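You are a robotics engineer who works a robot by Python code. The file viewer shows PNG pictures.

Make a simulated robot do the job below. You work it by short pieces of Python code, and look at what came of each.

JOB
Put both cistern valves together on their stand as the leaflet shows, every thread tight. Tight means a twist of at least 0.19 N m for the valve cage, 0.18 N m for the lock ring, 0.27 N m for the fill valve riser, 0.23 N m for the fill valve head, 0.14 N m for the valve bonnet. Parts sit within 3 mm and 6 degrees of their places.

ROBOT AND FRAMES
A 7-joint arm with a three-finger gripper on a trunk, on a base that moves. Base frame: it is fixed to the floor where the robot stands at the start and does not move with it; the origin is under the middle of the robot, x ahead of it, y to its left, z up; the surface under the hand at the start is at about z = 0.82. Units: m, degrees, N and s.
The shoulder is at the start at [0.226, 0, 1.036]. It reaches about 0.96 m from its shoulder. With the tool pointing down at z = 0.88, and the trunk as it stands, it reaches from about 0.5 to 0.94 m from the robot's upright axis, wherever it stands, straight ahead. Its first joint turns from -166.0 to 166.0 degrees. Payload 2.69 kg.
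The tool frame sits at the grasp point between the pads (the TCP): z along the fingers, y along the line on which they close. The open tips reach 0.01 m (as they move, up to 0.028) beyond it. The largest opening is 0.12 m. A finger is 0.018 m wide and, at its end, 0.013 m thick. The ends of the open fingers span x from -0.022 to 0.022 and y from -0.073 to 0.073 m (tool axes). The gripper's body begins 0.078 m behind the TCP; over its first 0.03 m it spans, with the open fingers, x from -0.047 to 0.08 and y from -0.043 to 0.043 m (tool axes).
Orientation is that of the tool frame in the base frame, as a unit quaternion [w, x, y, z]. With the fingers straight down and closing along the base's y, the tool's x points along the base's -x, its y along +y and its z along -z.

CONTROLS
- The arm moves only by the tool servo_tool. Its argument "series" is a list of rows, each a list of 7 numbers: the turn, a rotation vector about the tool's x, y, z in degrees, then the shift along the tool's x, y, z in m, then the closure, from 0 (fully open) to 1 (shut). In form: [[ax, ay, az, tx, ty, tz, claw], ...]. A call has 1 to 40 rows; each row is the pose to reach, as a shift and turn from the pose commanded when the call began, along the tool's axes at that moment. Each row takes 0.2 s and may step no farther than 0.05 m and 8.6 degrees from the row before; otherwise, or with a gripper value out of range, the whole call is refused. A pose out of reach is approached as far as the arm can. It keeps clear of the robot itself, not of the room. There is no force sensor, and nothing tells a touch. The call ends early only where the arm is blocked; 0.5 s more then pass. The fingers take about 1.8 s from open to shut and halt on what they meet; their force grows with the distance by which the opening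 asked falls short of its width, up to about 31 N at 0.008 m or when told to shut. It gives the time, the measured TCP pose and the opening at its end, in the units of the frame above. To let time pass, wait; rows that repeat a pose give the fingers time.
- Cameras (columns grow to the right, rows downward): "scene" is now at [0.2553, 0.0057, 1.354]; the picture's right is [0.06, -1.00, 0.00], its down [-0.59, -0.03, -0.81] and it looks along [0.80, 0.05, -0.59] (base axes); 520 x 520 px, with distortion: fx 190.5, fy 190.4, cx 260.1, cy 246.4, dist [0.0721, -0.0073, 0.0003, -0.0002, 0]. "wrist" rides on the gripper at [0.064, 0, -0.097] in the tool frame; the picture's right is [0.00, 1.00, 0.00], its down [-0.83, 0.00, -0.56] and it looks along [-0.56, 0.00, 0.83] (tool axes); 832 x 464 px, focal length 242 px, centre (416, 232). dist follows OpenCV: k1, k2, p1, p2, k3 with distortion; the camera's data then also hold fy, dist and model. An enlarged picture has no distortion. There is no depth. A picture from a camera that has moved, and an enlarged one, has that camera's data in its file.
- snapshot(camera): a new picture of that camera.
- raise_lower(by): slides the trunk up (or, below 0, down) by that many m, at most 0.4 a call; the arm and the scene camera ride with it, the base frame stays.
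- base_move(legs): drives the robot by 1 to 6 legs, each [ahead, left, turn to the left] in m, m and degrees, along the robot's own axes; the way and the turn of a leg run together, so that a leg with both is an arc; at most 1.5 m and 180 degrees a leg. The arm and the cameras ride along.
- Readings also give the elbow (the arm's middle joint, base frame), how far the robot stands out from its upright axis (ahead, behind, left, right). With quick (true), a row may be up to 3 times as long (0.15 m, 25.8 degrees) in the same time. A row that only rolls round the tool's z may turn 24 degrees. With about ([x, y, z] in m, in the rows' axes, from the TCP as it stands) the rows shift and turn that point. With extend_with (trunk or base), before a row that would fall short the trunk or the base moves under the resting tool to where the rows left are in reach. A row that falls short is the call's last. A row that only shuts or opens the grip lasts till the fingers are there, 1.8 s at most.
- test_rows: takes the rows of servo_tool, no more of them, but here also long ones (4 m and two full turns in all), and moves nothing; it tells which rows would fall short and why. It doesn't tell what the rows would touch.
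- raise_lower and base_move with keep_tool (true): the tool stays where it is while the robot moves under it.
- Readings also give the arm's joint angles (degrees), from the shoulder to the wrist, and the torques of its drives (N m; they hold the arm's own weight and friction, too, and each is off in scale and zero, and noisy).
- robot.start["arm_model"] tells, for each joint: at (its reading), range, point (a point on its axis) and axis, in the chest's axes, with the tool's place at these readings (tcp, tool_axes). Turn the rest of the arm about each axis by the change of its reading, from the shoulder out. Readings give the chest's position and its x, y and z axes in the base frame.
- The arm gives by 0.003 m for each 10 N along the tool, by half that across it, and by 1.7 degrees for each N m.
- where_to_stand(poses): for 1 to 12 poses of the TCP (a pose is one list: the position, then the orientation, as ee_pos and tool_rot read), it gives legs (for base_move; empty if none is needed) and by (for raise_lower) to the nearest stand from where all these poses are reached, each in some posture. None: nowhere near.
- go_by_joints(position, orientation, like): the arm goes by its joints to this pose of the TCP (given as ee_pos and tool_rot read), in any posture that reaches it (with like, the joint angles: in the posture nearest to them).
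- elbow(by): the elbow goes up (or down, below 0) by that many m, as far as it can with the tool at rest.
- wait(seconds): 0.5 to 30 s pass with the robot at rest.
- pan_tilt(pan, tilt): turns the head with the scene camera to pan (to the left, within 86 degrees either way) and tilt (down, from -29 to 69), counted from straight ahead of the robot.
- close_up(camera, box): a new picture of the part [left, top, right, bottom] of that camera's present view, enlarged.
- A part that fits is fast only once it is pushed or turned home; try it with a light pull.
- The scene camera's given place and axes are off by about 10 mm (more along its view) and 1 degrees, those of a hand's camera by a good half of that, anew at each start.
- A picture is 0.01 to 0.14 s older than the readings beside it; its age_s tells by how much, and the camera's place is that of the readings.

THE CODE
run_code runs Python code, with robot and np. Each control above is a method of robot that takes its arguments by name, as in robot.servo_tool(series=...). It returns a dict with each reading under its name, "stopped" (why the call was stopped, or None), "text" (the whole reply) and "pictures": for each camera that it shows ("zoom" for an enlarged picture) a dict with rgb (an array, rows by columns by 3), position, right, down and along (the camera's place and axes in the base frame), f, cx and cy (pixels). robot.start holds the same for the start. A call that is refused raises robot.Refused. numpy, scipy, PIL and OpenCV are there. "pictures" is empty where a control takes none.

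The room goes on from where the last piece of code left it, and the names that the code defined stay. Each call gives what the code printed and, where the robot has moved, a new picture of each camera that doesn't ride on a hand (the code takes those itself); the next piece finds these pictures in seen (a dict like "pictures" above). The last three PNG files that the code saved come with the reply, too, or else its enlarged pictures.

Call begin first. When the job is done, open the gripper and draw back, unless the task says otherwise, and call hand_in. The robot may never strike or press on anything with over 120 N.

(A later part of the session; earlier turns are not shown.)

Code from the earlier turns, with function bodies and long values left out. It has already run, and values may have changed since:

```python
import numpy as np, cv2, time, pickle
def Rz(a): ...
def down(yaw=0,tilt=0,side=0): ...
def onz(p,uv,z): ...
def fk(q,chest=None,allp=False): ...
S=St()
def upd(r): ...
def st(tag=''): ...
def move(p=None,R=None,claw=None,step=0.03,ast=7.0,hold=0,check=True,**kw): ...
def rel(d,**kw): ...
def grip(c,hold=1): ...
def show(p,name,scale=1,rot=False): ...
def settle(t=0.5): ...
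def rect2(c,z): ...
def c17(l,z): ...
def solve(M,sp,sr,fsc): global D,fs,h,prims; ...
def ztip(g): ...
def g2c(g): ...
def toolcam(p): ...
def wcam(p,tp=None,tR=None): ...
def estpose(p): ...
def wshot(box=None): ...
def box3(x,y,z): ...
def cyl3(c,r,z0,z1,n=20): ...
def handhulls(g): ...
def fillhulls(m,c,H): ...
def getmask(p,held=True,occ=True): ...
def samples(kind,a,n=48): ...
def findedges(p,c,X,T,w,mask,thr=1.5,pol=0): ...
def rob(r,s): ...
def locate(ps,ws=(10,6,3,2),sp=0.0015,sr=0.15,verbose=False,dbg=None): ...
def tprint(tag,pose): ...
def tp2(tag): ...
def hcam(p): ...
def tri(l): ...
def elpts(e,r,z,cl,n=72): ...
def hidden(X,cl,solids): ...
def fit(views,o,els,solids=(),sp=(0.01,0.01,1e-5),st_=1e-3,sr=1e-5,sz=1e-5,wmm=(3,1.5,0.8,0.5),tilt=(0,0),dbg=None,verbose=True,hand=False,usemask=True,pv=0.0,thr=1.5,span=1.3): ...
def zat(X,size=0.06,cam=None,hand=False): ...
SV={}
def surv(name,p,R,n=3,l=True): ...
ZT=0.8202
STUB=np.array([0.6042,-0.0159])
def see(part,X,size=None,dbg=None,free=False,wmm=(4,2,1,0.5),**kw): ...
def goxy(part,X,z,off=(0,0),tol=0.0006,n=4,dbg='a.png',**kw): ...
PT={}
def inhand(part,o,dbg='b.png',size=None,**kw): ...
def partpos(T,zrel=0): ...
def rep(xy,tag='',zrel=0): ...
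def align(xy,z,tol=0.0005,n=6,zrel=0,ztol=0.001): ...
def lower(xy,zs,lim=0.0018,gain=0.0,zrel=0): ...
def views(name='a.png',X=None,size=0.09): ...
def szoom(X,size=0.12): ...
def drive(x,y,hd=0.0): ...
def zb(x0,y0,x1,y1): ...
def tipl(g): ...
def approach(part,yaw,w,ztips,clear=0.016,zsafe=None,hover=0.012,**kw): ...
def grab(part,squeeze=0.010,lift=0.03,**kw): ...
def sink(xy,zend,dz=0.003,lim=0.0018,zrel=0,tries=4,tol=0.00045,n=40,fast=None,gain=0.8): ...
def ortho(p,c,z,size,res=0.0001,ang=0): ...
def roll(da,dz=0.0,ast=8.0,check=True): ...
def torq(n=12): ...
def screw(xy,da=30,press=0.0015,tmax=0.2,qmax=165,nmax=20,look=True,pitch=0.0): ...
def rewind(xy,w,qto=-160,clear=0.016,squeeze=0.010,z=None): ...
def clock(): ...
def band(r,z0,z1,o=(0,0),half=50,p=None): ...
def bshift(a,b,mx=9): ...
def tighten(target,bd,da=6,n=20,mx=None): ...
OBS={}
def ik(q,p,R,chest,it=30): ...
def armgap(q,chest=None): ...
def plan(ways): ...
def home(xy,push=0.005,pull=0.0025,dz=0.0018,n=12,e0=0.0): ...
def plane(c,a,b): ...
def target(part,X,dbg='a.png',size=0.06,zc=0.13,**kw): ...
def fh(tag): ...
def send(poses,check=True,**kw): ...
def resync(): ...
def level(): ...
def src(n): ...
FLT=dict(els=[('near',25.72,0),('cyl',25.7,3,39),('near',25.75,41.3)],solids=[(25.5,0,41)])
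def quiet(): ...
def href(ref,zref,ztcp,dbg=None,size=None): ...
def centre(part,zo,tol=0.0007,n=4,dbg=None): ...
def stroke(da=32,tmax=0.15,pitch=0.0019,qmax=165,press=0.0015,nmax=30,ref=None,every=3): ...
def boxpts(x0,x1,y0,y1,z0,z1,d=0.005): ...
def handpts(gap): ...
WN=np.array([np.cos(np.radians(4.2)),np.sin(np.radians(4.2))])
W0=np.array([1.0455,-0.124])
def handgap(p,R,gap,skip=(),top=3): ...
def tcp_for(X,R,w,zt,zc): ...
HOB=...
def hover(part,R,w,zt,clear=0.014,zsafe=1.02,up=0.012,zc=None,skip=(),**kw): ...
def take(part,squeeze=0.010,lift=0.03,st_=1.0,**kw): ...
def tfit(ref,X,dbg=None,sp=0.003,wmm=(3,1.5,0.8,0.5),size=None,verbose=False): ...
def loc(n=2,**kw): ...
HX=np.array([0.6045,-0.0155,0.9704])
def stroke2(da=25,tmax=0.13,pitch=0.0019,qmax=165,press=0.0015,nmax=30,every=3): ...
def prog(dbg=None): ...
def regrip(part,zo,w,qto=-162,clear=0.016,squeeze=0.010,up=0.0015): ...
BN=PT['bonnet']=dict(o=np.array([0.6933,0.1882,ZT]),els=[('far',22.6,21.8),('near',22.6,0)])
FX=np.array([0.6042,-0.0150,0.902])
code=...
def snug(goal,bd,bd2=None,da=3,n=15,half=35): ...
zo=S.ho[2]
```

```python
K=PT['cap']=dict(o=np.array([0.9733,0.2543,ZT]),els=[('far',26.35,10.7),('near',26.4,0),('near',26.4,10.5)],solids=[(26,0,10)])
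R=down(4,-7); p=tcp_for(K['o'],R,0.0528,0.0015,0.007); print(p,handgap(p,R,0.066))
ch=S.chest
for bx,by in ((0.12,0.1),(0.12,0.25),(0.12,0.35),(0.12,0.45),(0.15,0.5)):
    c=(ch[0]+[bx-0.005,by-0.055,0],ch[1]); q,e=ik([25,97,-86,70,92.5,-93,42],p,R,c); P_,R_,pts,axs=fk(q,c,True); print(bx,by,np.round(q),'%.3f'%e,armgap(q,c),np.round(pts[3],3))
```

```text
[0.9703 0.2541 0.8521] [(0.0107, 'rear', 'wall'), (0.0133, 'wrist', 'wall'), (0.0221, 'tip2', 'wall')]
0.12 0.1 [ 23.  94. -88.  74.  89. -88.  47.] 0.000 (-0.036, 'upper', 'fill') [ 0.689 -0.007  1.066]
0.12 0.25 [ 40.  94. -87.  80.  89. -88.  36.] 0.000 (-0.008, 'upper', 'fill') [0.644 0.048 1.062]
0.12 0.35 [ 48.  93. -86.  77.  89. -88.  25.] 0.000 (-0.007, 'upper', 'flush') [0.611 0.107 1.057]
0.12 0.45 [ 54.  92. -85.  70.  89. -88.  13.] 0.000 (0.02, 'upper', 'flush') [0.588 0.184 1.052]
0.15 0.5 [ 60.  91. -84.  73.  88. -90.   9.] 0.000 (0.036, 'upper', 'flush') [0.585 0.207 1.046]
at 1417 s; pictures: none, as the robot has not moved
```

```python
for bx,by in ((0.12,0.5),(0.12,0.53),(0.12,0.56)):
    c=(ch[0]+[bx-0.005,by-0.055,0],ch[1]); q,e=ik([55,92,-86,70,89,-88,10],p,R,c); P_,R_,pts,axs=fk(q,c,True); print(bx,by,np.round(q),'%.3f'%e,armgap(q,c),np.round(pts[3],3))
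move([0.58,-0.10,1.095])
drive(0.0,0.53,0); drive(0.115,0.53,0)
plan([([0.85,0.26,1.0],R),([0.93,0.255,0.95],R),(p,R)])
```

```text
0.12 0.5 [ 55.  92. -86.  64.  89. -88.   5.] 0.000 (0.059, 'upper', 'flush') [0.582 0.228 1.054]
0.12 0.53 [ 55.  92. -85.  60.  90. -88.   1.] 0.000 (0.085, 'fore', 'flush') [0.581 0.258 1.054]
0.12 0.56 [ 55.  92. -85.  54.  90. -88.  -4.] 0.000 (0.098, 'fore', 'leafT11') [0.583 0.289 1.054]
base [0.003, 0.5361, -0.2] stop None tcp [0.5754 0.3769 1.0953] yaw 4.0 [0.626, 0.306, 0.306, 0.399]
base [0.1137, 0.5342, 0.4] stop None tcp [0.6887 0.3725 1.0951] yaw 4.1 [0.626, 0.306, 0.306, 0.399]
  at [0.85 0.26 1.  ] q [  72.  102.  -74.   82.   99. -100.    9.] err 0.000 gap (0.118, 'fore', 'flush')
  at [0.93  0.255 0.95 ] q [ 59.  99. -80.  65.  94. -96.   3.] err 0.000 gap (0.105, 'fore', 'flush')
  at [0.97  0.254 0.852] q [ 53.  92. -85.  57.  89. -88.  -0.] err 0.000 gap (0.091, 'fore', 'flush')
  worst (0.09, 'fore', 'flush')
at 1425 s; pictures: scene
```

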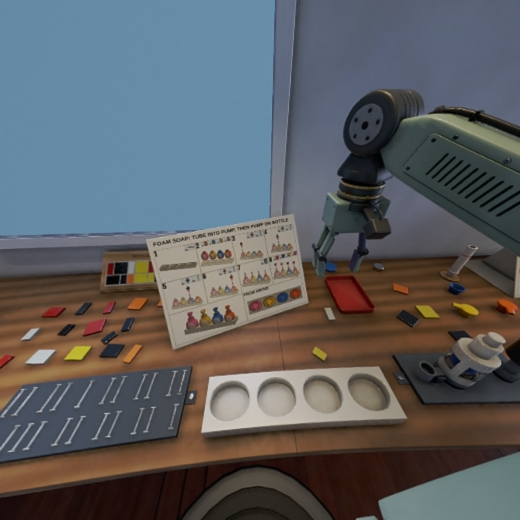

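```python
move([0.78,0.26,1.05],R,claw=g2c(0.068))
a=surv('p1',[0.88,0.255,0.99],R,l=False); print(armgap(S.q))
b=surv('p2',[0.955,0.254,0.93],R,l=False); print(armgap(S.q))
f=fit([a,b],K['o'],K['els'],K['solids'],sr=0.001,sz=[0.002,1e-5,0.002],pv=0.0007,dbg='a.png',wmm=(4,2,1,0.5))
show(b['rgb'],'b.png',0.55)
```

```text
[ 67.6 103.4 -77.9  75.5  99.7 -98.1   6.5] [0.5026, 0.2254, 1.1279]
(0.122, 'fore', 'flush')
[ 55.3  98.8 -83.2  58.5  94.  -93.5   0.1] [0.5687, 0.2591, 1.0981]
(0.103, 'wrist', 'leafT11')
fit o [974.35 254.54 820.2 ] sd [0.57 0.49 0.  ] tilt [0. 0.] [0. 0.] inl 197/198 med 0.037
    [('far', 26.55, 9.92, 81, 81), ('near', 26.46, 0.0, 57, 58), ('near', 26.59, 10.23, 59, 59)]
at 1430 s; pictures: scene, a.png, b.png
```

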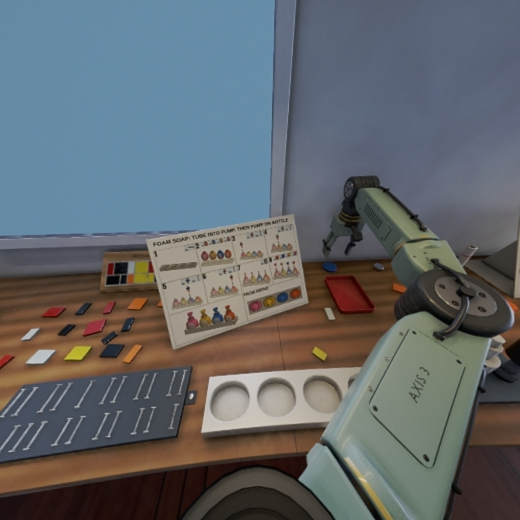

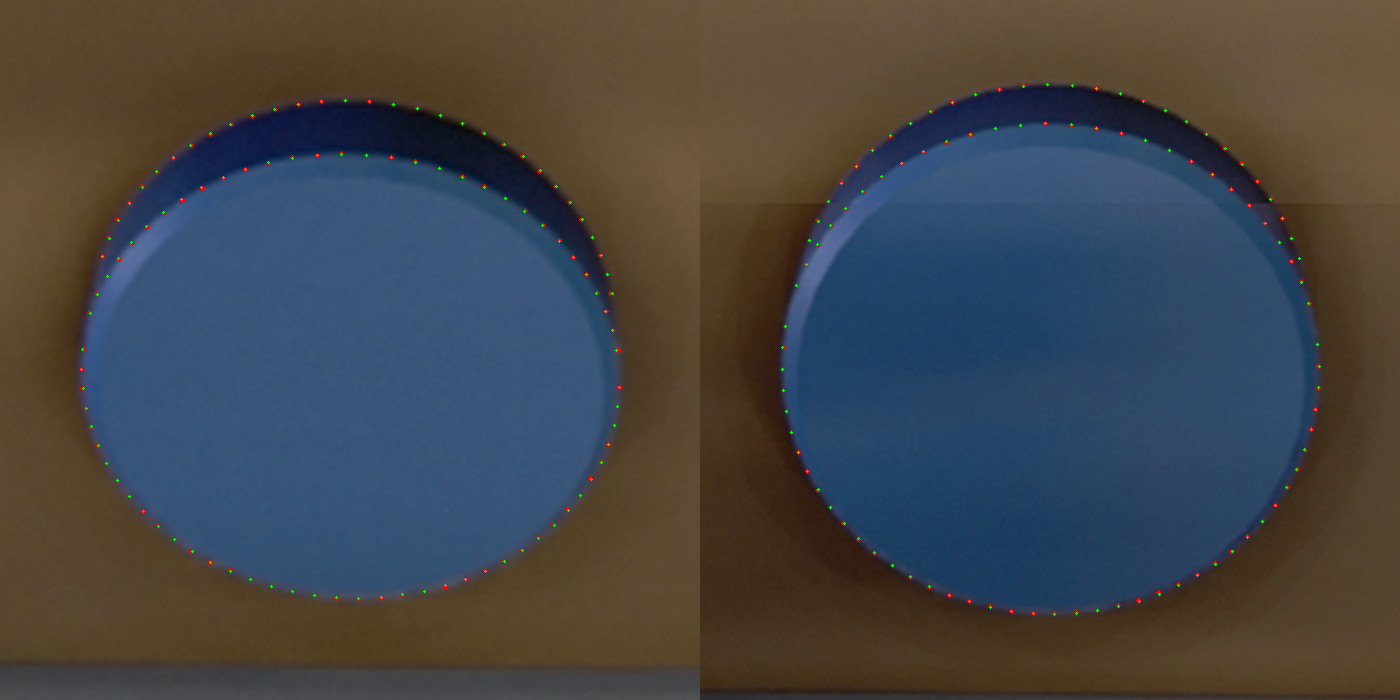

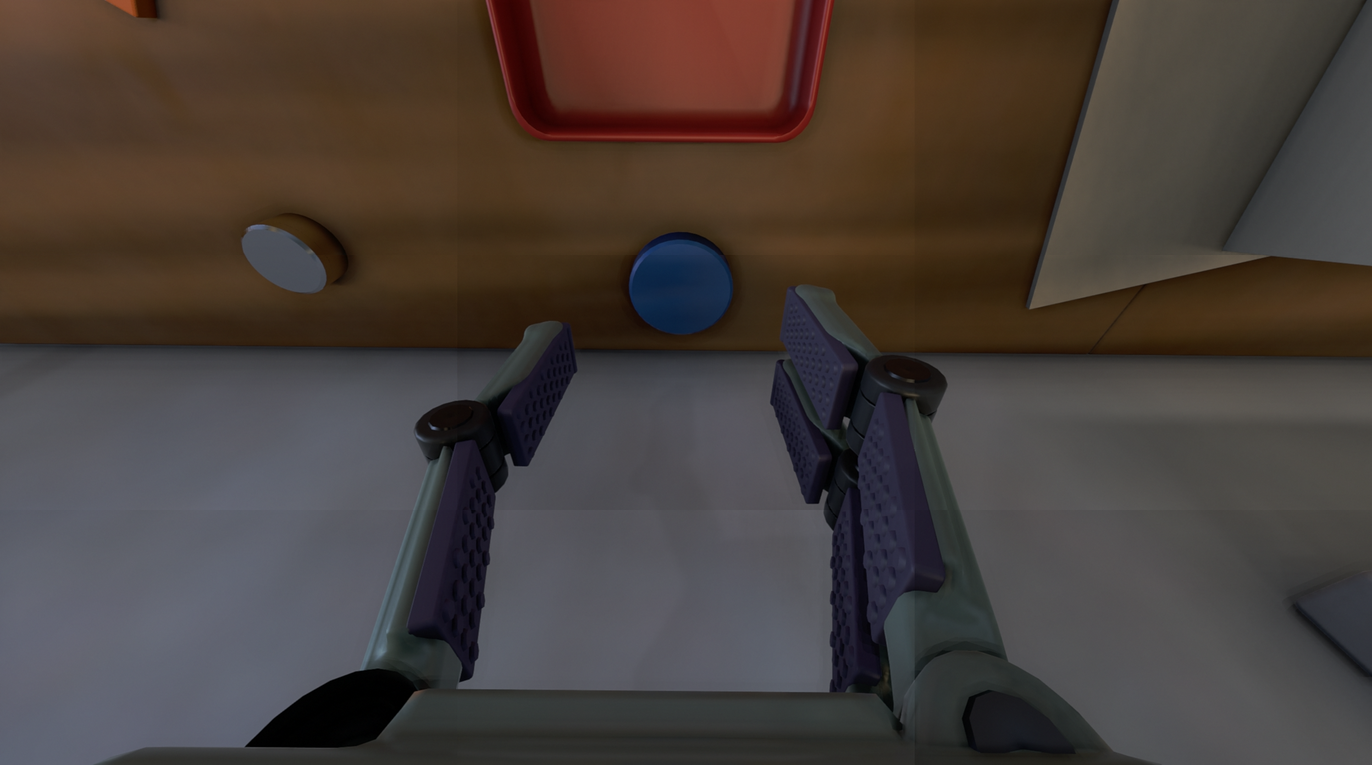

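```python
c=wcam(SV['p2']); E=[onz(c,np.array(u)/0.55,ZT) for u in [(300,348),(680,351),(1100,354)]]; print(E,[round(float((e[:2]-W0)@WN),4) for e in E])
K.update(o=f['o'].copy(),els=[('far',26.55,10.0),('near',26.48,0),('near',26.58,10.1)])
hover(K,R,0.053,0.0015,clear=0.015,zsafe=0.90,zc=0.007)
f=take(K,st_=2.0)
views('c.png',S.p-[0,0,0.02],0.1)
```

```text
[array([1.0355, 0.029 , 0.8202]), array([1.0188, 0.2571, 0.8202]), array([1.    , 0.5087, 0.8202])] [0.0013, 0.0012, 0.001]
hand gap [(0.0097, 'rear', 'wall'), (0.0123, 'wrist', 'wall'), (0.0211, 'tip2', 'wall')]
  at [0.971 0.254 0.9  ] q [ 52.  96. -85.  54.  92. -91.  -1.] err 0.000 gap (0.102, 'wrist', 'leafT11')
  at [0.971 0.254 0.852] q [ 53.  93. -87.  57.  91. -87.  -1.] err 0.000 gap (0.093, 'fore', 'flush')
  worst (0.093, 'fore', 'flush')
fit o [973.96 254.86 820.2 ] sd [0.05 0.02 0.  ] tilt [0. 0.] [0. 0.] inl 93/95 med 0.013
    [('far', 26.38, 10.0, 43, 43), ('near', 26.43, 0.0, 24, 26), ('near', 26.41, 10.1, 26, 26)]
  offset mm [0.89 1.73 0.22]
fit o [974.27 255.3  820.2 ] sd [0.05 0.02 0.  ] tilt [0. 0.] [0. 0.] inl 93/95 med 0.014
    [('far', 26.47, 10.0, 43, 43), ('near', 26.53, 0.0, 25, 26), ('near', 26.5, 10.1, 25, 26)]
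  offset mm [ 0.35 -0.9  -1.07]
q [ 53.   94.8 -86.3  56.2  91.9 -88.7  -0.6]
fit o [974.47 254.98 820.2 ] sd [0.05 0.02 0.  ] tilt [0. 0.] [0. 0.] inl 93/95 med 0.031
    [('far', 26.41, 10.0, 43, 43), ('near', 26.55, 0.0, 25, 26), ('near', 26.52, 10.1, 25, 26)]
  offset mm [-0.15 -0.73 -1.3 ]
fit o [973.57 254.52 820.2 ] sd [0.05 0.02 0.  ] tilt [0. 0.] [0. 0.] inl 92/95 med 0.030
    [('far', 26.33, 10.0, 42, 43), ('near', 26.48, 0.0, 24, 26), ('near', 26.45, 10.1, 26, 26)]
  offset mm [-0.19 -0.64 -0.17]
expected in hand [ -1.05  -0.64 -32.13] [0.   6.88]
gap 0.0519
 t=1436 p [0.9718 0.2554 0.8825] yaw 4.1 err mm [-0.2  0.1  0.8] deg [-0.02  0.    0.13] gap 0.0519 q [ 52.6  95.8 -86.6  55.   92.9 -89.2  -1.2] stop None
fit o [ -1.17   0.23 -32.56] sd [0.08 0.04 0.15] tilt [-0.05  7.78] [0.19 0.15] inl 73/79 med 0.085
    [('far', 26.55, 10.0, 23, 28), ('near', 26.48, 0.0, 26, 26), ('near', 26.58, 10.1, 24, 25)]
at 1436 s; pictures: scene, a.png, b.png, c.png
```

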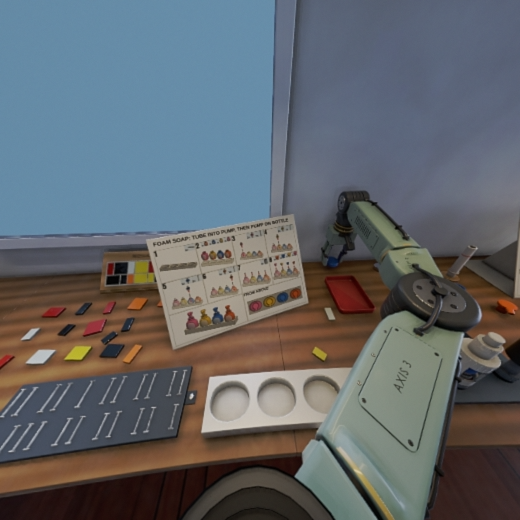

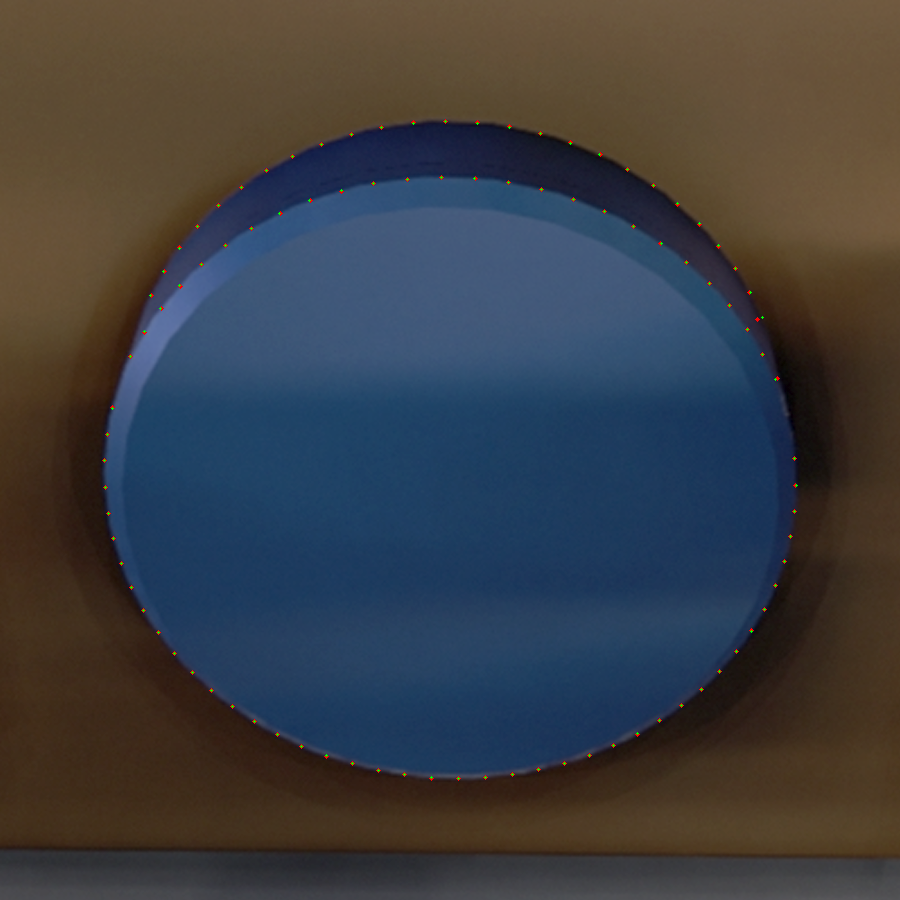

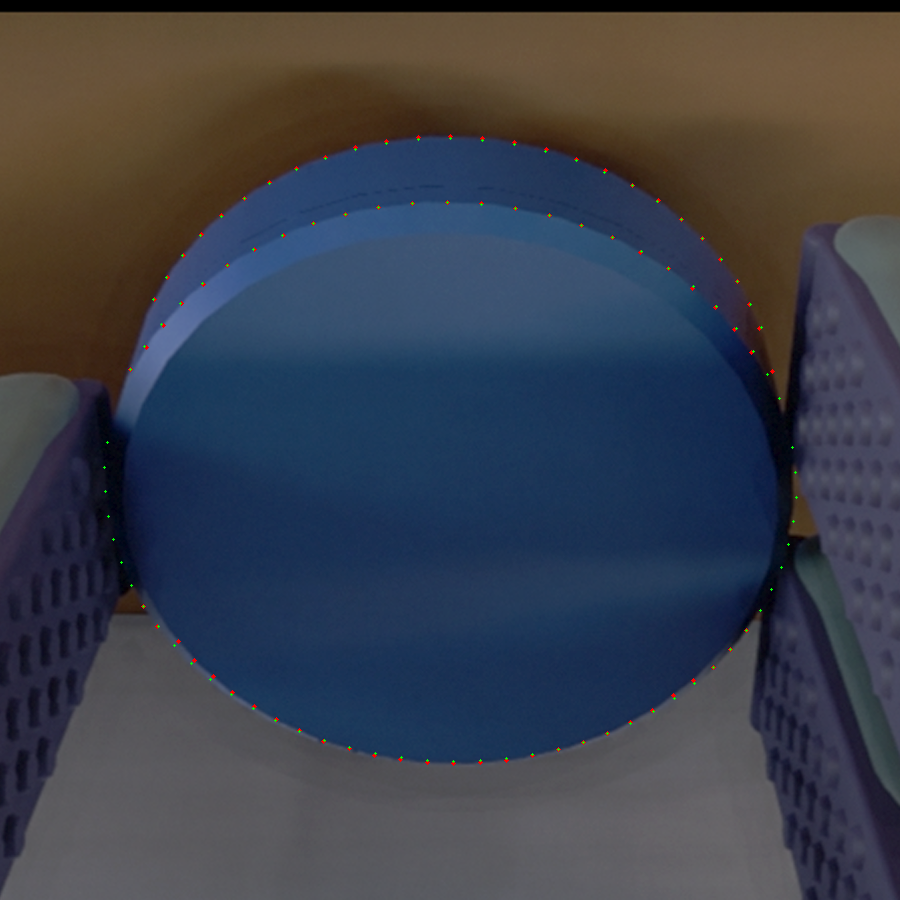

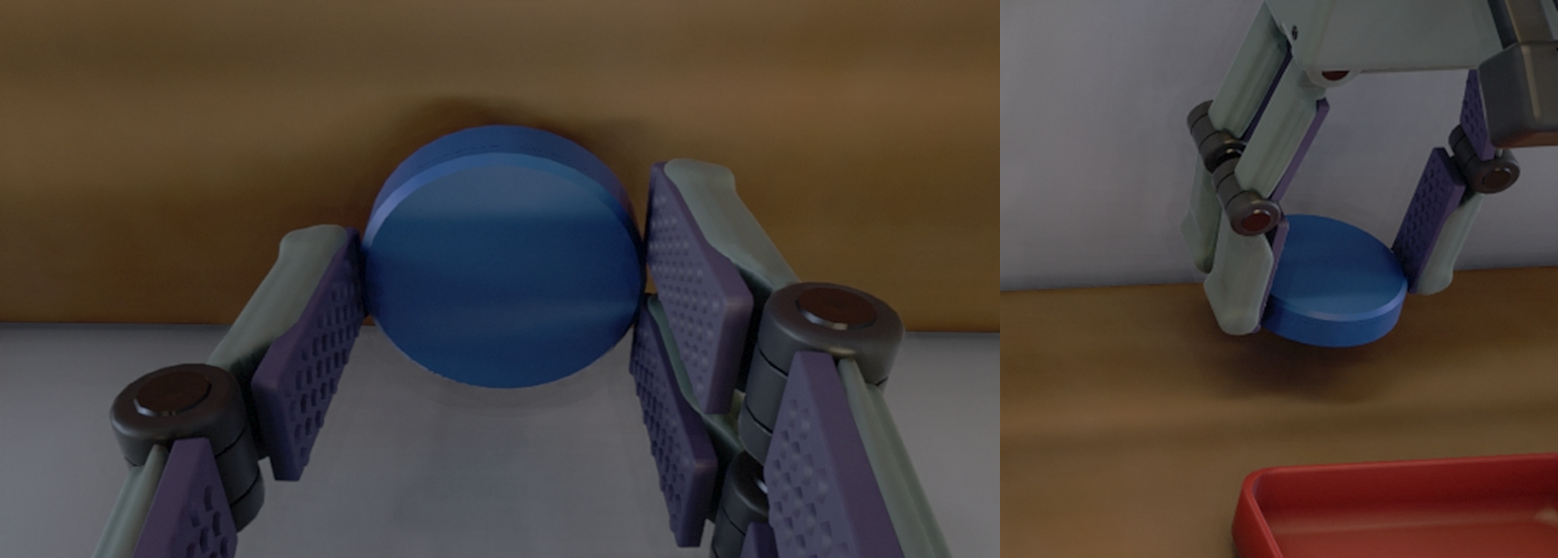

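```python
move([0.955,0.254,0.93],step=0.015); move([0.88,0.255,0.99]); move([0.78,0.27,1.05]); move([0.69,0.37,1.095])
drive(0.0,0.53,0); drive(0.0,0.06,0)
K['els']=[('far',26.5,10.0),('near',26.48,0),('near',26.52,10.1),('near',25.0,11.55)]
f=inhand(K,[-0.0011,0.0002,-0.0323],tilt=(0,7),st_=1,wmm=(1.2,0.8,0.5,0.4))
R=down(4,-7.1)
move([STUB[0]+0.035,STUB[1],1.095],R); settle(); resync(); st()
S.ref=None; T=loc(); print('plate',T[0])
BX=np.array([0.6045,-0.0155,1.0029])
S.ref=(BN,BX); T=loc(dbg='a.png',verbose=True); print('bonnet',T[0])
S.ref=(FLT,FX); T=loc(verbose=True); print('float',T[0])
```

```text
base [-0.0078, 0.5277, 0.1] stop None tcp [0.5698 0.3628 1.0951] yaw 3.8 [0.613, 0.306, 0.306, 0.404]
base [-0.008, 0.0631, -1.5] stop None tcp [ 0.5649 -0.1153  1.096 ] yaw 2.5 [0.613, 0.306, 0.306, 0.404]
fit o [ -0.82   0.21 -32.66] sd [0.07 0.03 0.12] tilt [-0.26  6.96] [0.14 0.12] inl 92/93 med 0.046
    [('far', 26.5, 10.0, 28, 28), ('near', 26.48, 0.0, 25, 26), ('near', 26.52, 10.1, 18, 18), ('near', 25.0, 11.55, 21, 21)]
 t=1450 p [ 0.6397 -0.015   1.097 ] yaw 4.1 err mm [-0.5  0.7  0.4] deg [-0.01 -0.17 -0.09] gap 0.0519 q [  69.5  114.5  -61.9  105.3  117.7 -102.4   40.5] stop None
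plate [ 0.6407 -0.0146  1.0957]
fit o [-46.28   2.18 -85.73] sd [0.03 0.04 0.11] tilt [0.13 7.05] [0.09 0.08] inl 76/81 med 0.058
    [('far', 22.6, 22.6, 48, 48), ('near', 22.6, 0.0, 12, 15), ('near', 22.76, 22.35, 16, 18)]
bonnet [ 0.6401 -0.0149  1.0936]
fit o [ -58.48    2.64 -186.84] sd [0.07 0.05 0.77] tilt [0.06 6.93] [0.08 0.05] inl 47/52 med 0.020
    [('near', 25.72, 0.0, 9, 9), ('cyl', 25.7, 3.0, 27, 32), ('near', 25.75, 41.3, 11, 11)]
float [ 0.6397 -0.0146  1.0946]
at 1450 s; pictures: scene, b.png, a.png
```

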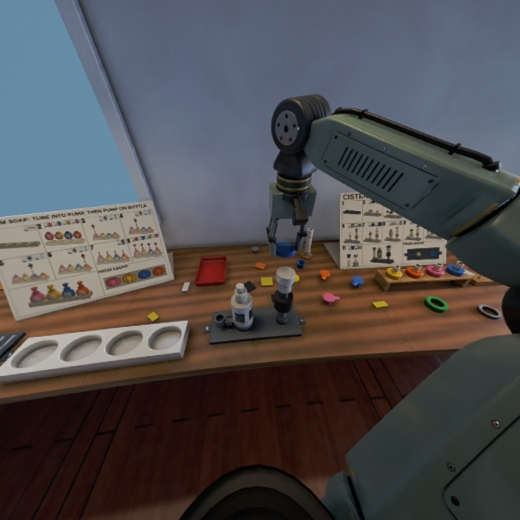

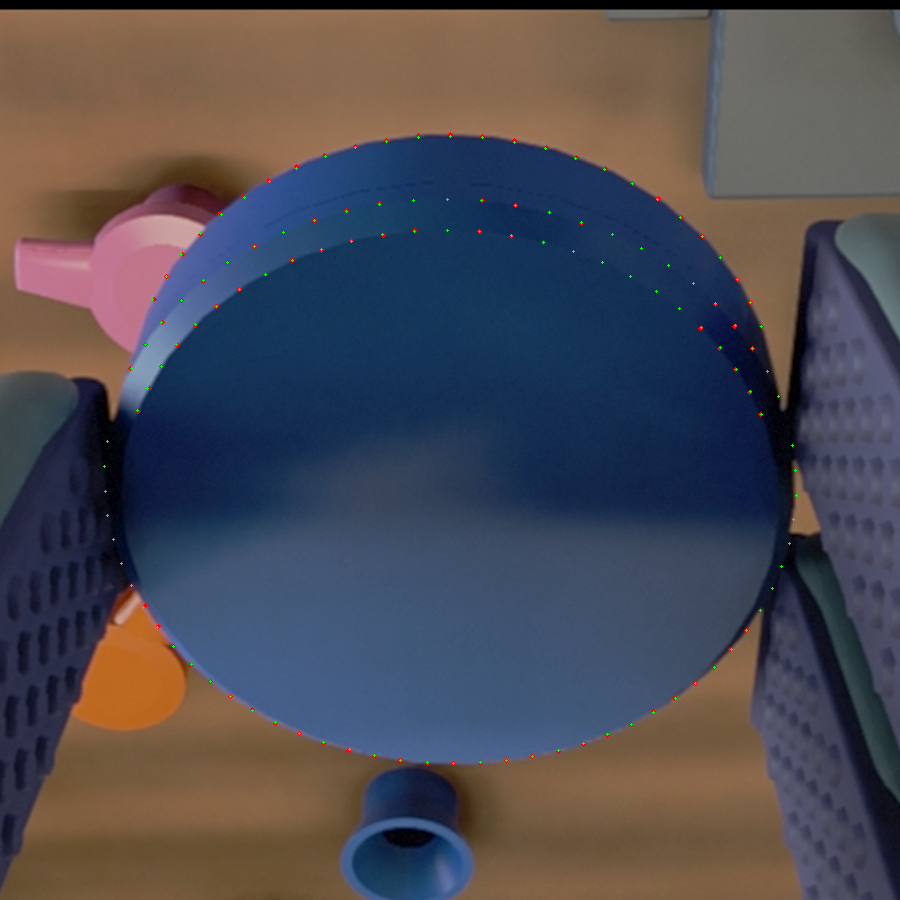

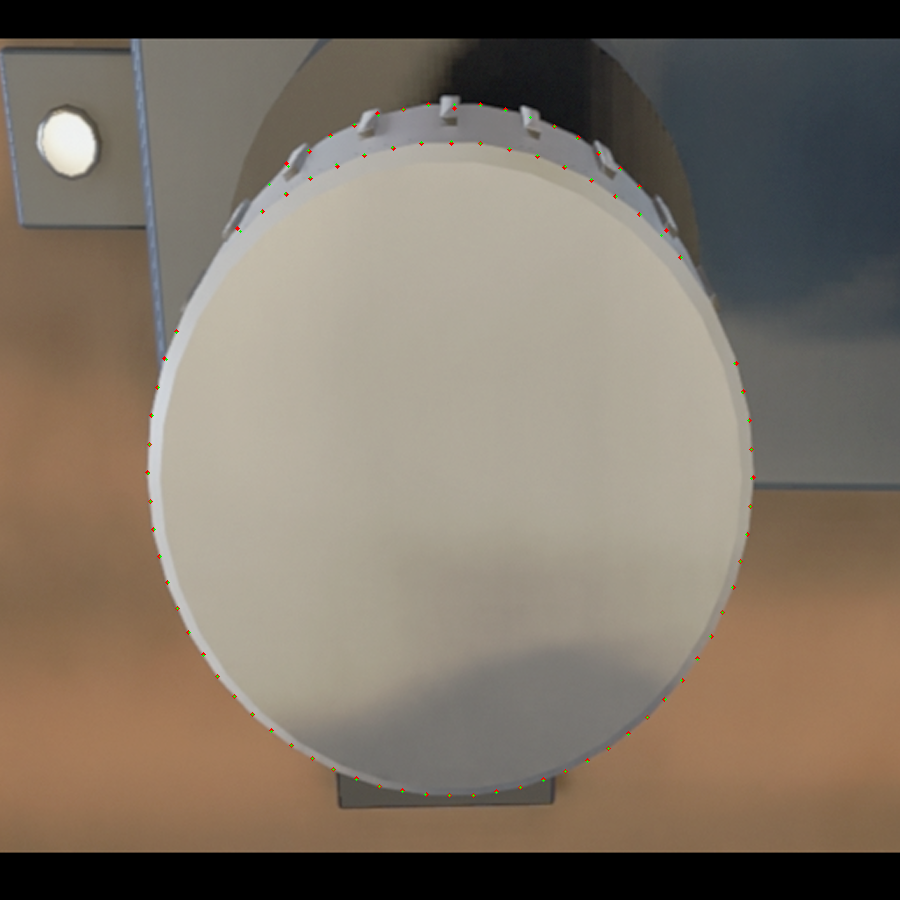

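```python
FX=FX+[0.0003,-0.0002,0]; S.ref=(FLT,FX)
rel([-0.033,0,0]); align(BX[:2],1.045,tol=0.001,n=3); align(BX[:2],1.031,tol=0.0005,n=5)
p=S.pic; p['ep'],p['eR']=S.T
f=fit([p],BX,[('near',22.6,0.0)],sp=(0.003,0.003,1e-5),wmm=(2,1,0.6,0.4),dbg='a.png')
ok=sink(BX[:2],1.015,dz=0.002,lim=0.0033,tries=0,tol=0.0004); print(ok)
views('b.png',np.r_[STUB,1.02],0.08)
```

```text
align part off mm [5.4  0.71] z 1062.53 lean [-0.02  0.39] | true-cmd [-0.4  0.6 -1.5] tau [12.71  7.61 -5.77 -0.02] gap 0.0519 inl 74/79 [0.03 0.03 0.38]
align part off mm [ 0.65 -0.22] z 1045.30 lean [-0.02  0.39] | true-cmd [ 0.3  0.4 -1.2] tau [13.09  7.13 -5.3  -0.04] gap 0.0519 inl 80/83 [0.03 0.03 0.31]
align part off mm [ 0.66 -0.23] z 1045.30 lean [-0.02  0.39] | true-cmd [ 0.3  0.4 -1.2] tau [13.09  7.13 -5.3  -0.04] gap 0.0519 inl 78/82 [0.03 0.03 0.31]
align part off mm [-0.28 -0.76] z 1030.99 lean [-0.02  0.39] | true-cmd [-0.  -0.4 -1.2] tau [13.35  7.92 -5.19  0.04] gap 0.0519 inl 80/83 [0.03 0.03 0.3 ]
align part off mm [1.22 0.59] z 1031.41 lean [-0.02  0.39] | true-cmd [ 1.2  0.2 -0.8] tau [13.14  7.53 -5.6   0.04] gap 0.0519 inl 78/81 [0.03 0.03 0.3 ]
align part off mm [ 0.49 -0.36] z 1031.27 lean [-0.02  0.39] | true-cmd [ 1.5 -0.3 -1. ] tau [12.5   8.49 -4.61 -0.06] gap 0.0519 inl 81/83 [0.03 0.03 0.29]
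align part off mm [-0.53 -0.38] z 1031.16 lean [-0.02  0.39] | true-cmd [ 0.8 -0.6 -1.1] tau [12.86  7.63 -5.08 -0.02] gap 0.0519 inl 80/83 [0.03 0.03 0.29]
fit o [ 604.73  -15.54 1002.9 ] sd [0.03 0.05 0.  ] tilt [0. 0.] [0. 0.] inl 24/25 med 0.057
    [('near', 22.6, 0.0, 24, 25)]
to 1029.2 part off mm [ 0.1  -0.36] z 1030.17 lean [-0.02  0.39] | true-cmd [ 1.  -0.6 -0.1] tau [13.27  7.72 -5.83 -0.05] gap 0.0519 inl 80/82 [0.03 0.03 0.29]
to 1027.2 part off mm [ 0.38 -0.37] z 1028.88 lean [-0.02  0.39] | true-cmd [ 1.3 -0.6  0.6] tau [12.64  7.38 -4.99  0.11] gap 0.0519 inl 79/82 [0.03 0.03 0.29]
to 1025.2 part off mm [ 0.2  -0.36] z 1026.40 lean [-0.02  0.39] | true-cmd [ 1.1 -0.6  0.2] tau [12.63  7.82 -4.77  0.  ] gap 0.0519 inl 79/83 [0.03 0.03 0.29]
to 1023.2 part off mm [ 0.22 -0.38] z 1024.32 lean [-0.02  0.39] | true-cmd [ 1.2 -0.6  0.1] tau [12.71  7.85 -5.1   0.06] gap 0.0519 inl 77/83 [0.04 0.03 0.3 ]
to 1021.2 part off mm [ 0.34 -0.38] z 1023.18 lean [-0.02  0.39] | true-cmd [ 1.3 -0.6  0.9] tau [12.47  7.82 -4.75  0.  ] gap 0.0519 inl 75/81 [0.03 0.03 0.29]
to 1019.2 part off mm [ 1.16 -0.23] z 1020.72 lean [-0.02  0.39] | true-cmd [ 2.1 -0.5  0.5] tau [12.48  7.7  -5.57 -0.08] gap 0.0519 inl 78/82 [0.03 0.03 0.29]
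to 1017.2 part off mm [ 0.37 -0.27] z 1018.93 lean [-0.02  0.39] | true-cmd [ 2.2 -0.5  0.7] tau [12.3   8.31 -4.57  0.03] gap 0.0519 inl 78/82 [0.03 0.03 0.28]
to 1015.2 part off mm [ 0.77 -0.14] z 1018.01 lean [-0.02  0.39] | true-cmd [ 2.6 -0.4  1.8] tau [12.18  6.18 -3.73  0.03] gap 0.0519 inl 79/82 [0.04 0.03 0.28]
to 1015.0 part off mm [ 0.81 -0.14] z 1017.87 lean [-0.02  0.39] | true-cmd [ 3.3 -0.4  1.8] tau [12.66  5.91 -3.47  0.06] gap 0.0519 inl 81/84 [0.04 0.03 0.29]
True
at 1459 s; pictures: scene, a.png, b.png
```

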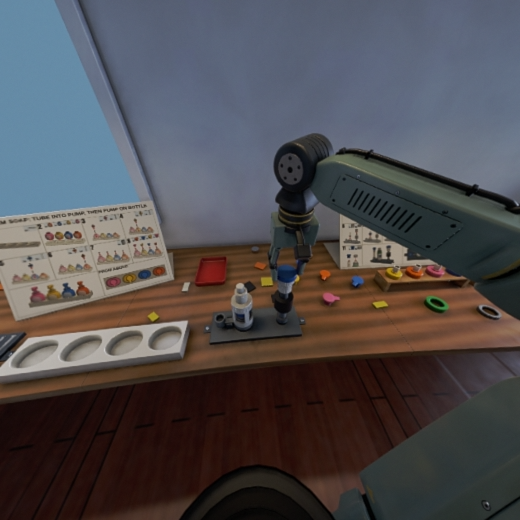

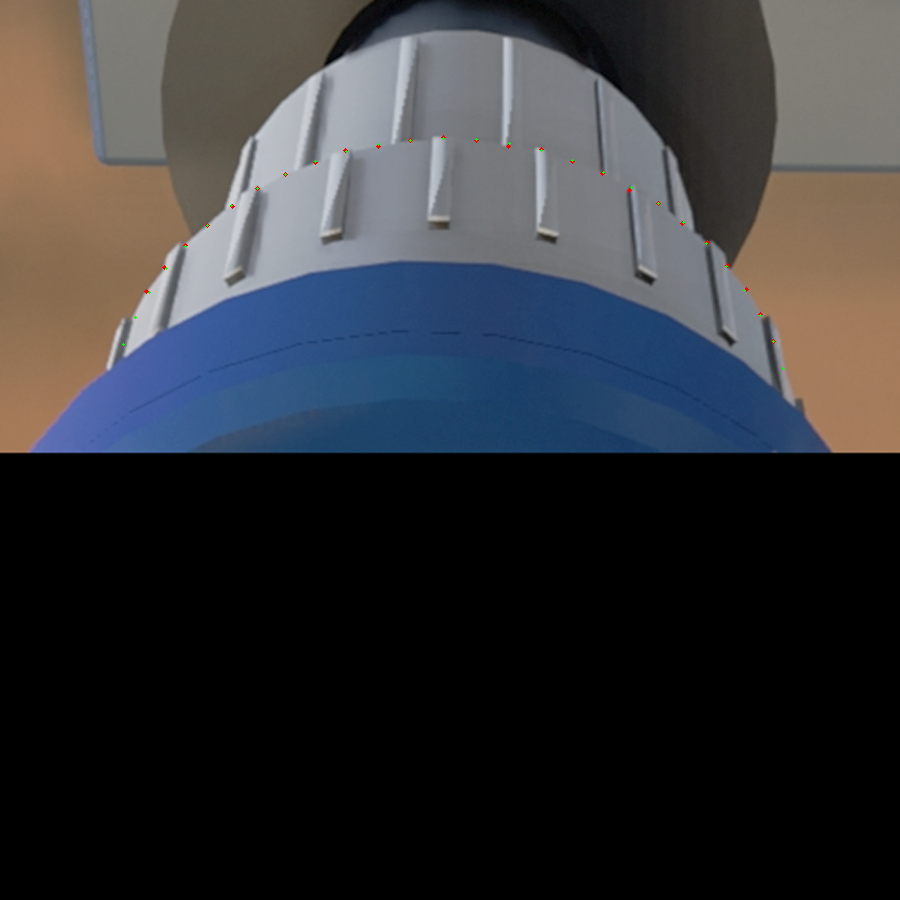

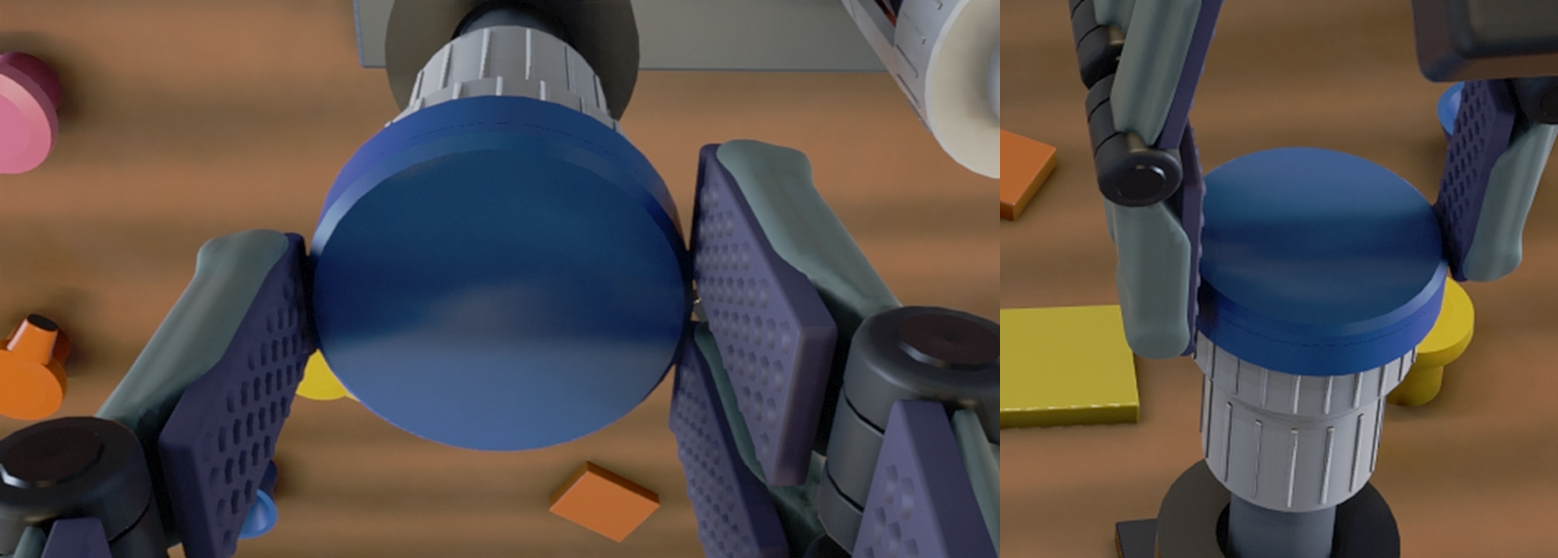

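```python
rel([0.0015,0,0]); rep(BX[:2])
fast=home(BX[:2],push=0.006,pull=0.003,e0=0.0)
f=inhand(K,S.ho,tilt=tuple(S.ht),st_=1,wmm=(1.2,0.8,0.5,0.4))
```

```text
part off mm [ 0.83 -0.2 ] z 1017.86 lean [-0.02  0.39] | true-cmd [ 1.8 -0.4  1.8] tau [12.83  5.66 -4.37 -0.05] gap 0.0519 inl 79/83 [0.03 0.03 0.28]
push part off mm [ 0.73 -0.25] z 1017.72 lean [-0.02  0.39] | true-cmd [ 1.7 -0.5  3.4] tau [11.84  4.19 -2.8   0.03] gap 0.0519 inl 81/84 [0.03 0.03 0.28]
push part off mm [ 1.08 -0.16] z 1017.76 lean [-0.02  0.39] | true-cmd [ 2.1 -0.4  5.3] tau [10.65  3.65 -0.98  0.06] gap 0.0519 inl 82/83 [0.03 0.03 0.28]
push part off mm [ 1.46 -0.13] z 1017.53 lean [-0.02  0.39] | true-cmd [ 2.5 -0.4  5.8] tau [10.31  2.13 -1.84 -0.08] gap 0.0519 inl 80/83 [0.04 0.03 0.29]
pull part off mm [1.44 0.04] z 1018.16 lean [-0.02  0.39] | true-cmd [ 2.4 -0.2 -2.4] tau [13.86  7.72 -5.39 -0.02] gap 0.0519 inl 79/83 [0.03 0.03 0.28]
FAST
rest part off mm [1.18 0.01] z 1018.17 lean [-0.02  0.39] | true-cmd [ 2.2 -0.2  0.6] tau [11.74  5.92 -3.27  0.02] gap 0.0519 inl 77/82 [0.04 0.03 0.28]
fit o [ -0.92   0.21 -32.55] sd [0.07 0.03 0.12] tilt [-0.13  7.44] [0.13 0.12] inl 101/101 med 0.040
    [('far', 26.5, 10.0, 28, 28), ('near', 26.48, 0.0, 26, 26), ('near', 26.52, 10.1, 23, 23), ('near', 25.0, 11.55, 24, 24)]
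at 1462 s; pictures: scene, b.png
```

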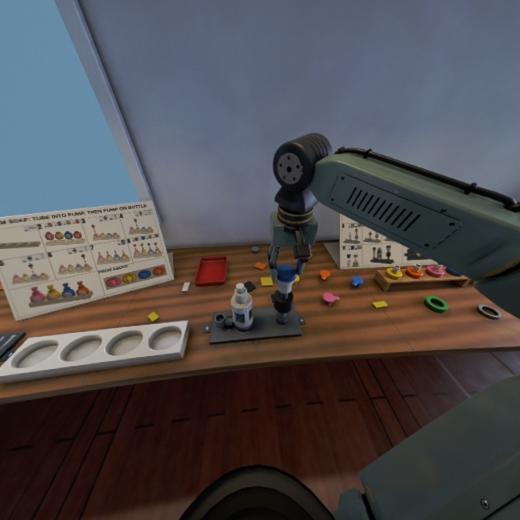

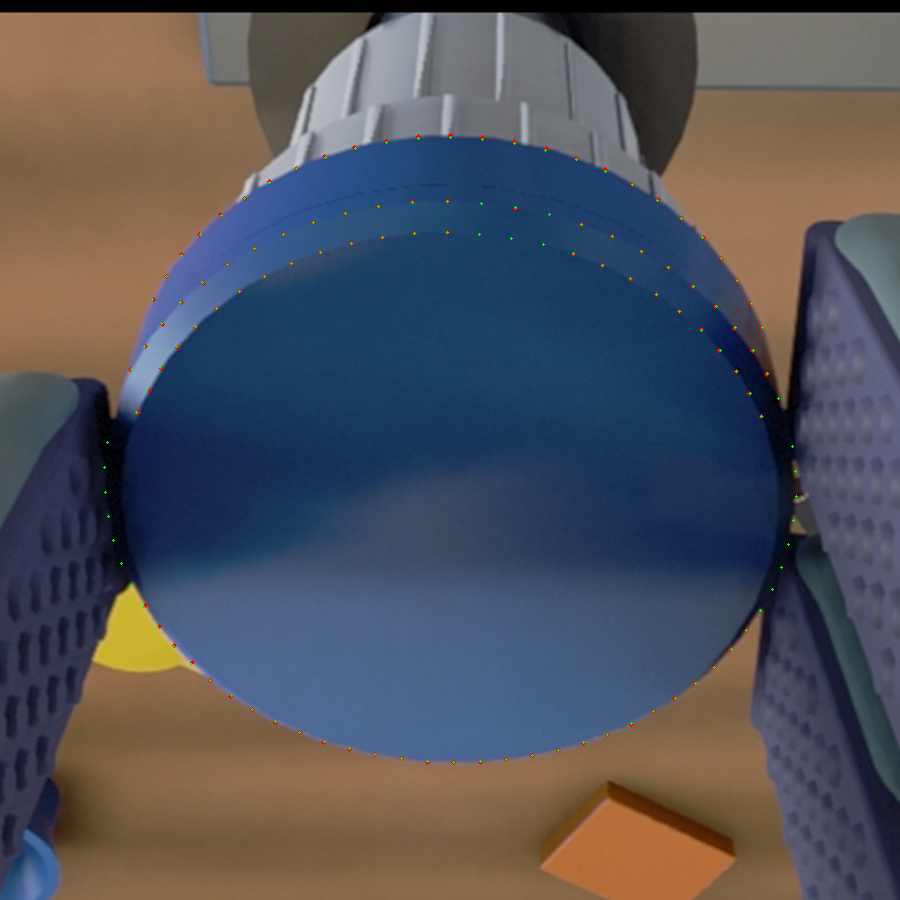

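```python
z0=S.T[0][2]
for d in (0.003,0.0045):
    move([S.cp[0],S.cp[1],z0+d],step=0.002); rep(BX[:2],'pull %.1f'%(d*1e3)); print(np.round(torq(4)[0][1:4],2))
move([S.cp[0],S.cp[1],z0-0.001],step=0.002); rep(BX[:2],'rest'); quiet()
```

```text
pull 3.0 part off mm [ 1.03 -0.  ] z 1018.30 lean [0.47 0.29] | true-cmd [ 2.1 -0.2 -3. ] tau [14.41  9.54 -5.46 -0.02] gap 0.0519 inl 78/82 [0.03 0.03 0.28]
[13.73  9.05 -5.11]
pull 4.5 part off mm [ 0.22 -0.02] z 1020.82 lean [0.47 0.29] | true-cmd [ 1.3 -0.2 -2. ] tau [13.86  7.71 -4.78 -0.07] gap 0.0519 inl 79/83 [0.03 0.03 0.28]
[13.15  8.07 -4.77]
rest part off mm [ 0.34 -0.01] z 1018.05 lean [0.47 0.29] | true-cmd [ 1.4 -0.2  0.8] tau [12.15  6.21 -4.02  0.1 ] gap 0.0519 inl 81/84 [0.03 0.03 0.28]
at 1466 s; pictures: scene, x.png
```

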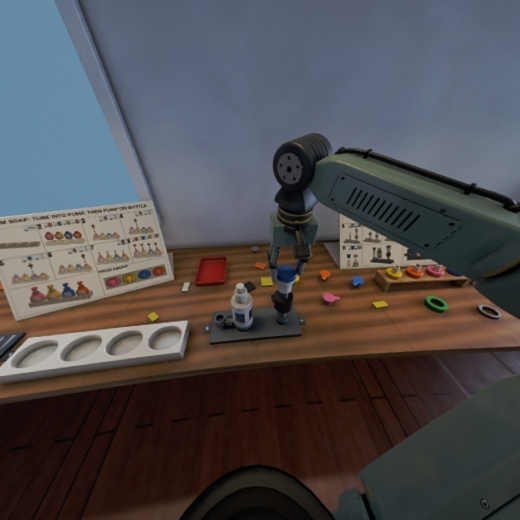

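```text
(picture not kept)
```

```python
for k in range(7):
    lag=S.T[0][2]-S.cp[2]
    if lag>0.0088: break
    rel([0.0001,0,-0.0015],step=0.002); rep(BX[:2],'push'); print('     ',np.round(torq(4)[0][1:4],2))
f=inhand(K,S.ho,tilt=tuple(S.ht),st_=1,wmm=(1.2,0.8,0.5,0.4),dbg=None)
views('b.png',np.r_[STUB,1.02],0.08)
```

```text
push part off mm [0.47 0.02] z 1017.87 lean [0.47 0.29] | true-cmd [ 1.5 -0.2  2.1] tau [11.75  5.74 -3.31  0.01] gap 0.0519 inl 79/83 [0.03 0.03 0.28]
      [12.22  5.39 -3.48]
push part off mm [0.61 0.1 ] z 1017.78 lean [0.47 0.29] | true-cmd [ 1.5 -0.1  3.5] tau [10.89  3.81 -2.81 -0.03] gap 0.0519 inl 80/83 [0.03 0.03 0.28]
      [11.56  3.97 -2.96]
push part off mm [1.27 0.28] z 1017.68 lean [0.47 0.29] | true-cmd [2.1 0.1 4.9] tau [10.56  2.87 -2.74  0.04] gap 0.0519 inl 79/82 [0.03 0.03 0.28]
      [11.02  3.18 -2.66]
push part off mm [1.68 0.43] z 1017.62 lean [0.47 0.29] | true-cmd [2.4 0.2 6.4] tau [10.29  2.43 -1.95  0.05] gap 0.0519 inl 78/81 [0.03 0.03 0.29]
      [10.79  2.34 -1.92]
push part off mm [1.87 0.66] z 1017.22 lean [0.47 0.29] | true-cmd [2.5 0.4 7.4] tau [ 9.72  0.85 -0.23  0.03] gap 0.0519 inl 78/82 [0.04 0.03 0.29]
      [10.42  2.05 -1.  ]
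push part off mm [1.93 1.11] z 1016.85 lean [0.47 0.29] | true-cmd [2.4 0.9 8.6] tau [ 9.73  0.54 -0.12  0.03] gap 0.0519 inl 80/81 [0.04 0.03 0.3 ]
      [10.24  1.18 -0.82]
push part off mm [1.72 0.82] z 1014.62 lean [0.47 0.29] | true-cmd [2.1 0.6 7.8] tau [ 9.36  1.01 -1.13  0.07] gap 0.0519 inl 79/83 [0.04 0.03 0.29]
      [ 9.88  0.98 -1.1 ]
fit o [ -1.02  -0.38 -29.65] sd [0.13 0.05 0.21] tilt [1.81 5.11] [0.2  0.24] inl 44/58 med 0.076
    [('far', 26.5, 10.0, 19, 20), ('near', 26.48, 0.0, 8, 12), ('near', 26.52, 10.1, 5, 10), ('near', 25.0, 11.55, 12, 16)]
at 1478 s; pictures: scene, b.png
```

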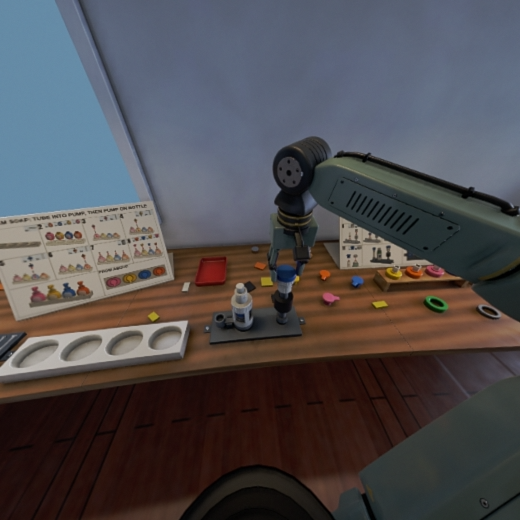

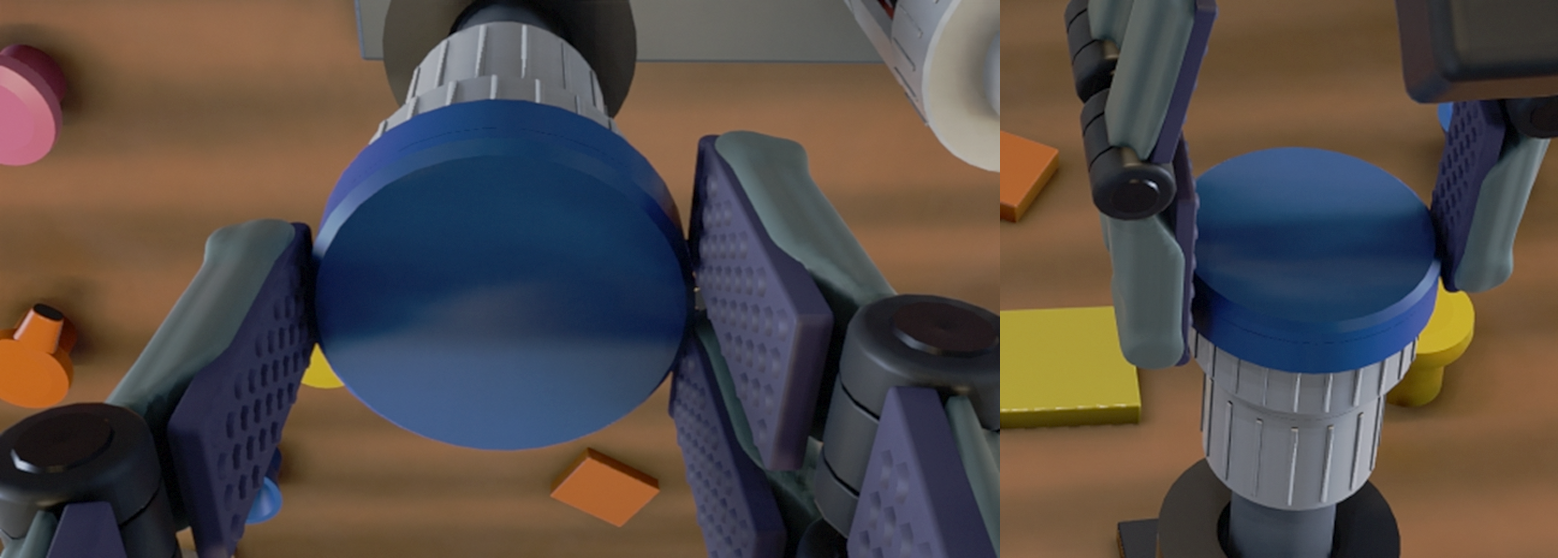

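```python
move([S.cp[0]+0.001,S.cp[1],S.T[0][2]-0.0005],step=0.003); grip(g2c(0.068)); S.held=[]
move(S.cp+[0.003,0,0],down(4)); settle(); resync()
KX=np.array([0.6045,-0.0155,1.018])
K['els']=[('far',26.5,10.0),('near',26.48,0),('near',26.52,10.1),('near',25.0,11.55)]
o=centre(K,-0.0275,dbg='a.png')
t0=torq(10)[0]; print('free',np.round(t0[1:4],2))
S.held=[]; S.eo=np.array([KX[0],KX[1],KX[2]-o[2]])-S.cp
grip(g2c(0.043)); f=inhand(K,o,st_=1,wmm=(1.2,0.8,0.5,0.4),dbg=None); rep(BX[:2],'gripped'); print(np.round(torq(6)[0][1:4]-t0[1:4],2))
for k in range(7):
    rel([0,0,0.001],step=0.002); t=torq(6)[0]; b=rep(BX[:2],'pull'); print('      dtau',np.round(t[1:4]-t0[1:4],2))
    if b[2]>1.0195: break
```

```text
centre [ -0.82  -0.38 -29.24] 101 104
  centre [  0.39   0.07 -26.96] 99 105
free [13.75  7.97 -4.7 ]
fit o [  0.09   0.16 -26.73] sd [0.07 0.03 0.12] tilt [-0.47  0.41] [0.16 0.14] inl 89/92 med 0.031
    [('far', 26.5, 10.0, 25, 26), ('near', 26.48, 0.0, 22, 24), ('near', 26.52, 10.1, 21, 21), ('near', 25.0, 11.55, 21, 21)]
gripped part off mm [1.09 0.18] z 1017.36 lean [0.27 0.26] | true-cmd [ 1.3  0.6 -3.3] tau [13.57  7.96 -4.6  -0.05] gap 0.0519 inl 70/76 [0.05 0.03 0.34]
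[-0.24 -0.21  0.07]
pull part off mm [1.25 0.21] z 1017.24 lean [0.27 0.26] | true-cmd [ 1.4  0.7 -4.4] tau [13.91  8.69 -5.08 -0.03] gap 0.0519 inl 72/78 [0.05 0.03 0.34]
      dtau [ 0.36  0.86 -0.54]
pull part off mm [1.4  0.17] z 1019.15 lean [0.27 0.26] | true-cmd [ 1.6  0.6 -3.5] tau [13.16  7.52 -4.45 -0.03] gap 0.0519 inl 71/77 [0.05 0.03 0.34]
      dtau [ 0.29  0.97 -0.66]
pull part off mm [ 1.26 -0.7 ] z 1019.17 lean [0.27 0.26] | true-cmd [ 1.5 -0.2 -4.5] tau [13.69  7.64 -4.69 -0.04] gap 0.0519 inl 70/74 [0.05 0.03 0.34]
      dtau [-0.18  0.04 -0.22]
pull part off mm [ 1.31 -0.1 ] z 1020.69 lean [0.27 0.26] | true-cmd [ 1.5  0.4 -4. ] tau [14.33  8.34 -5.65  0.03] gap 0.0519 inl 66/78 [0.06 0.03 0.4 ]
      dtau [ 0.16  0.44 -0.79]
at 1497 s; pictures: scene, a.png
```

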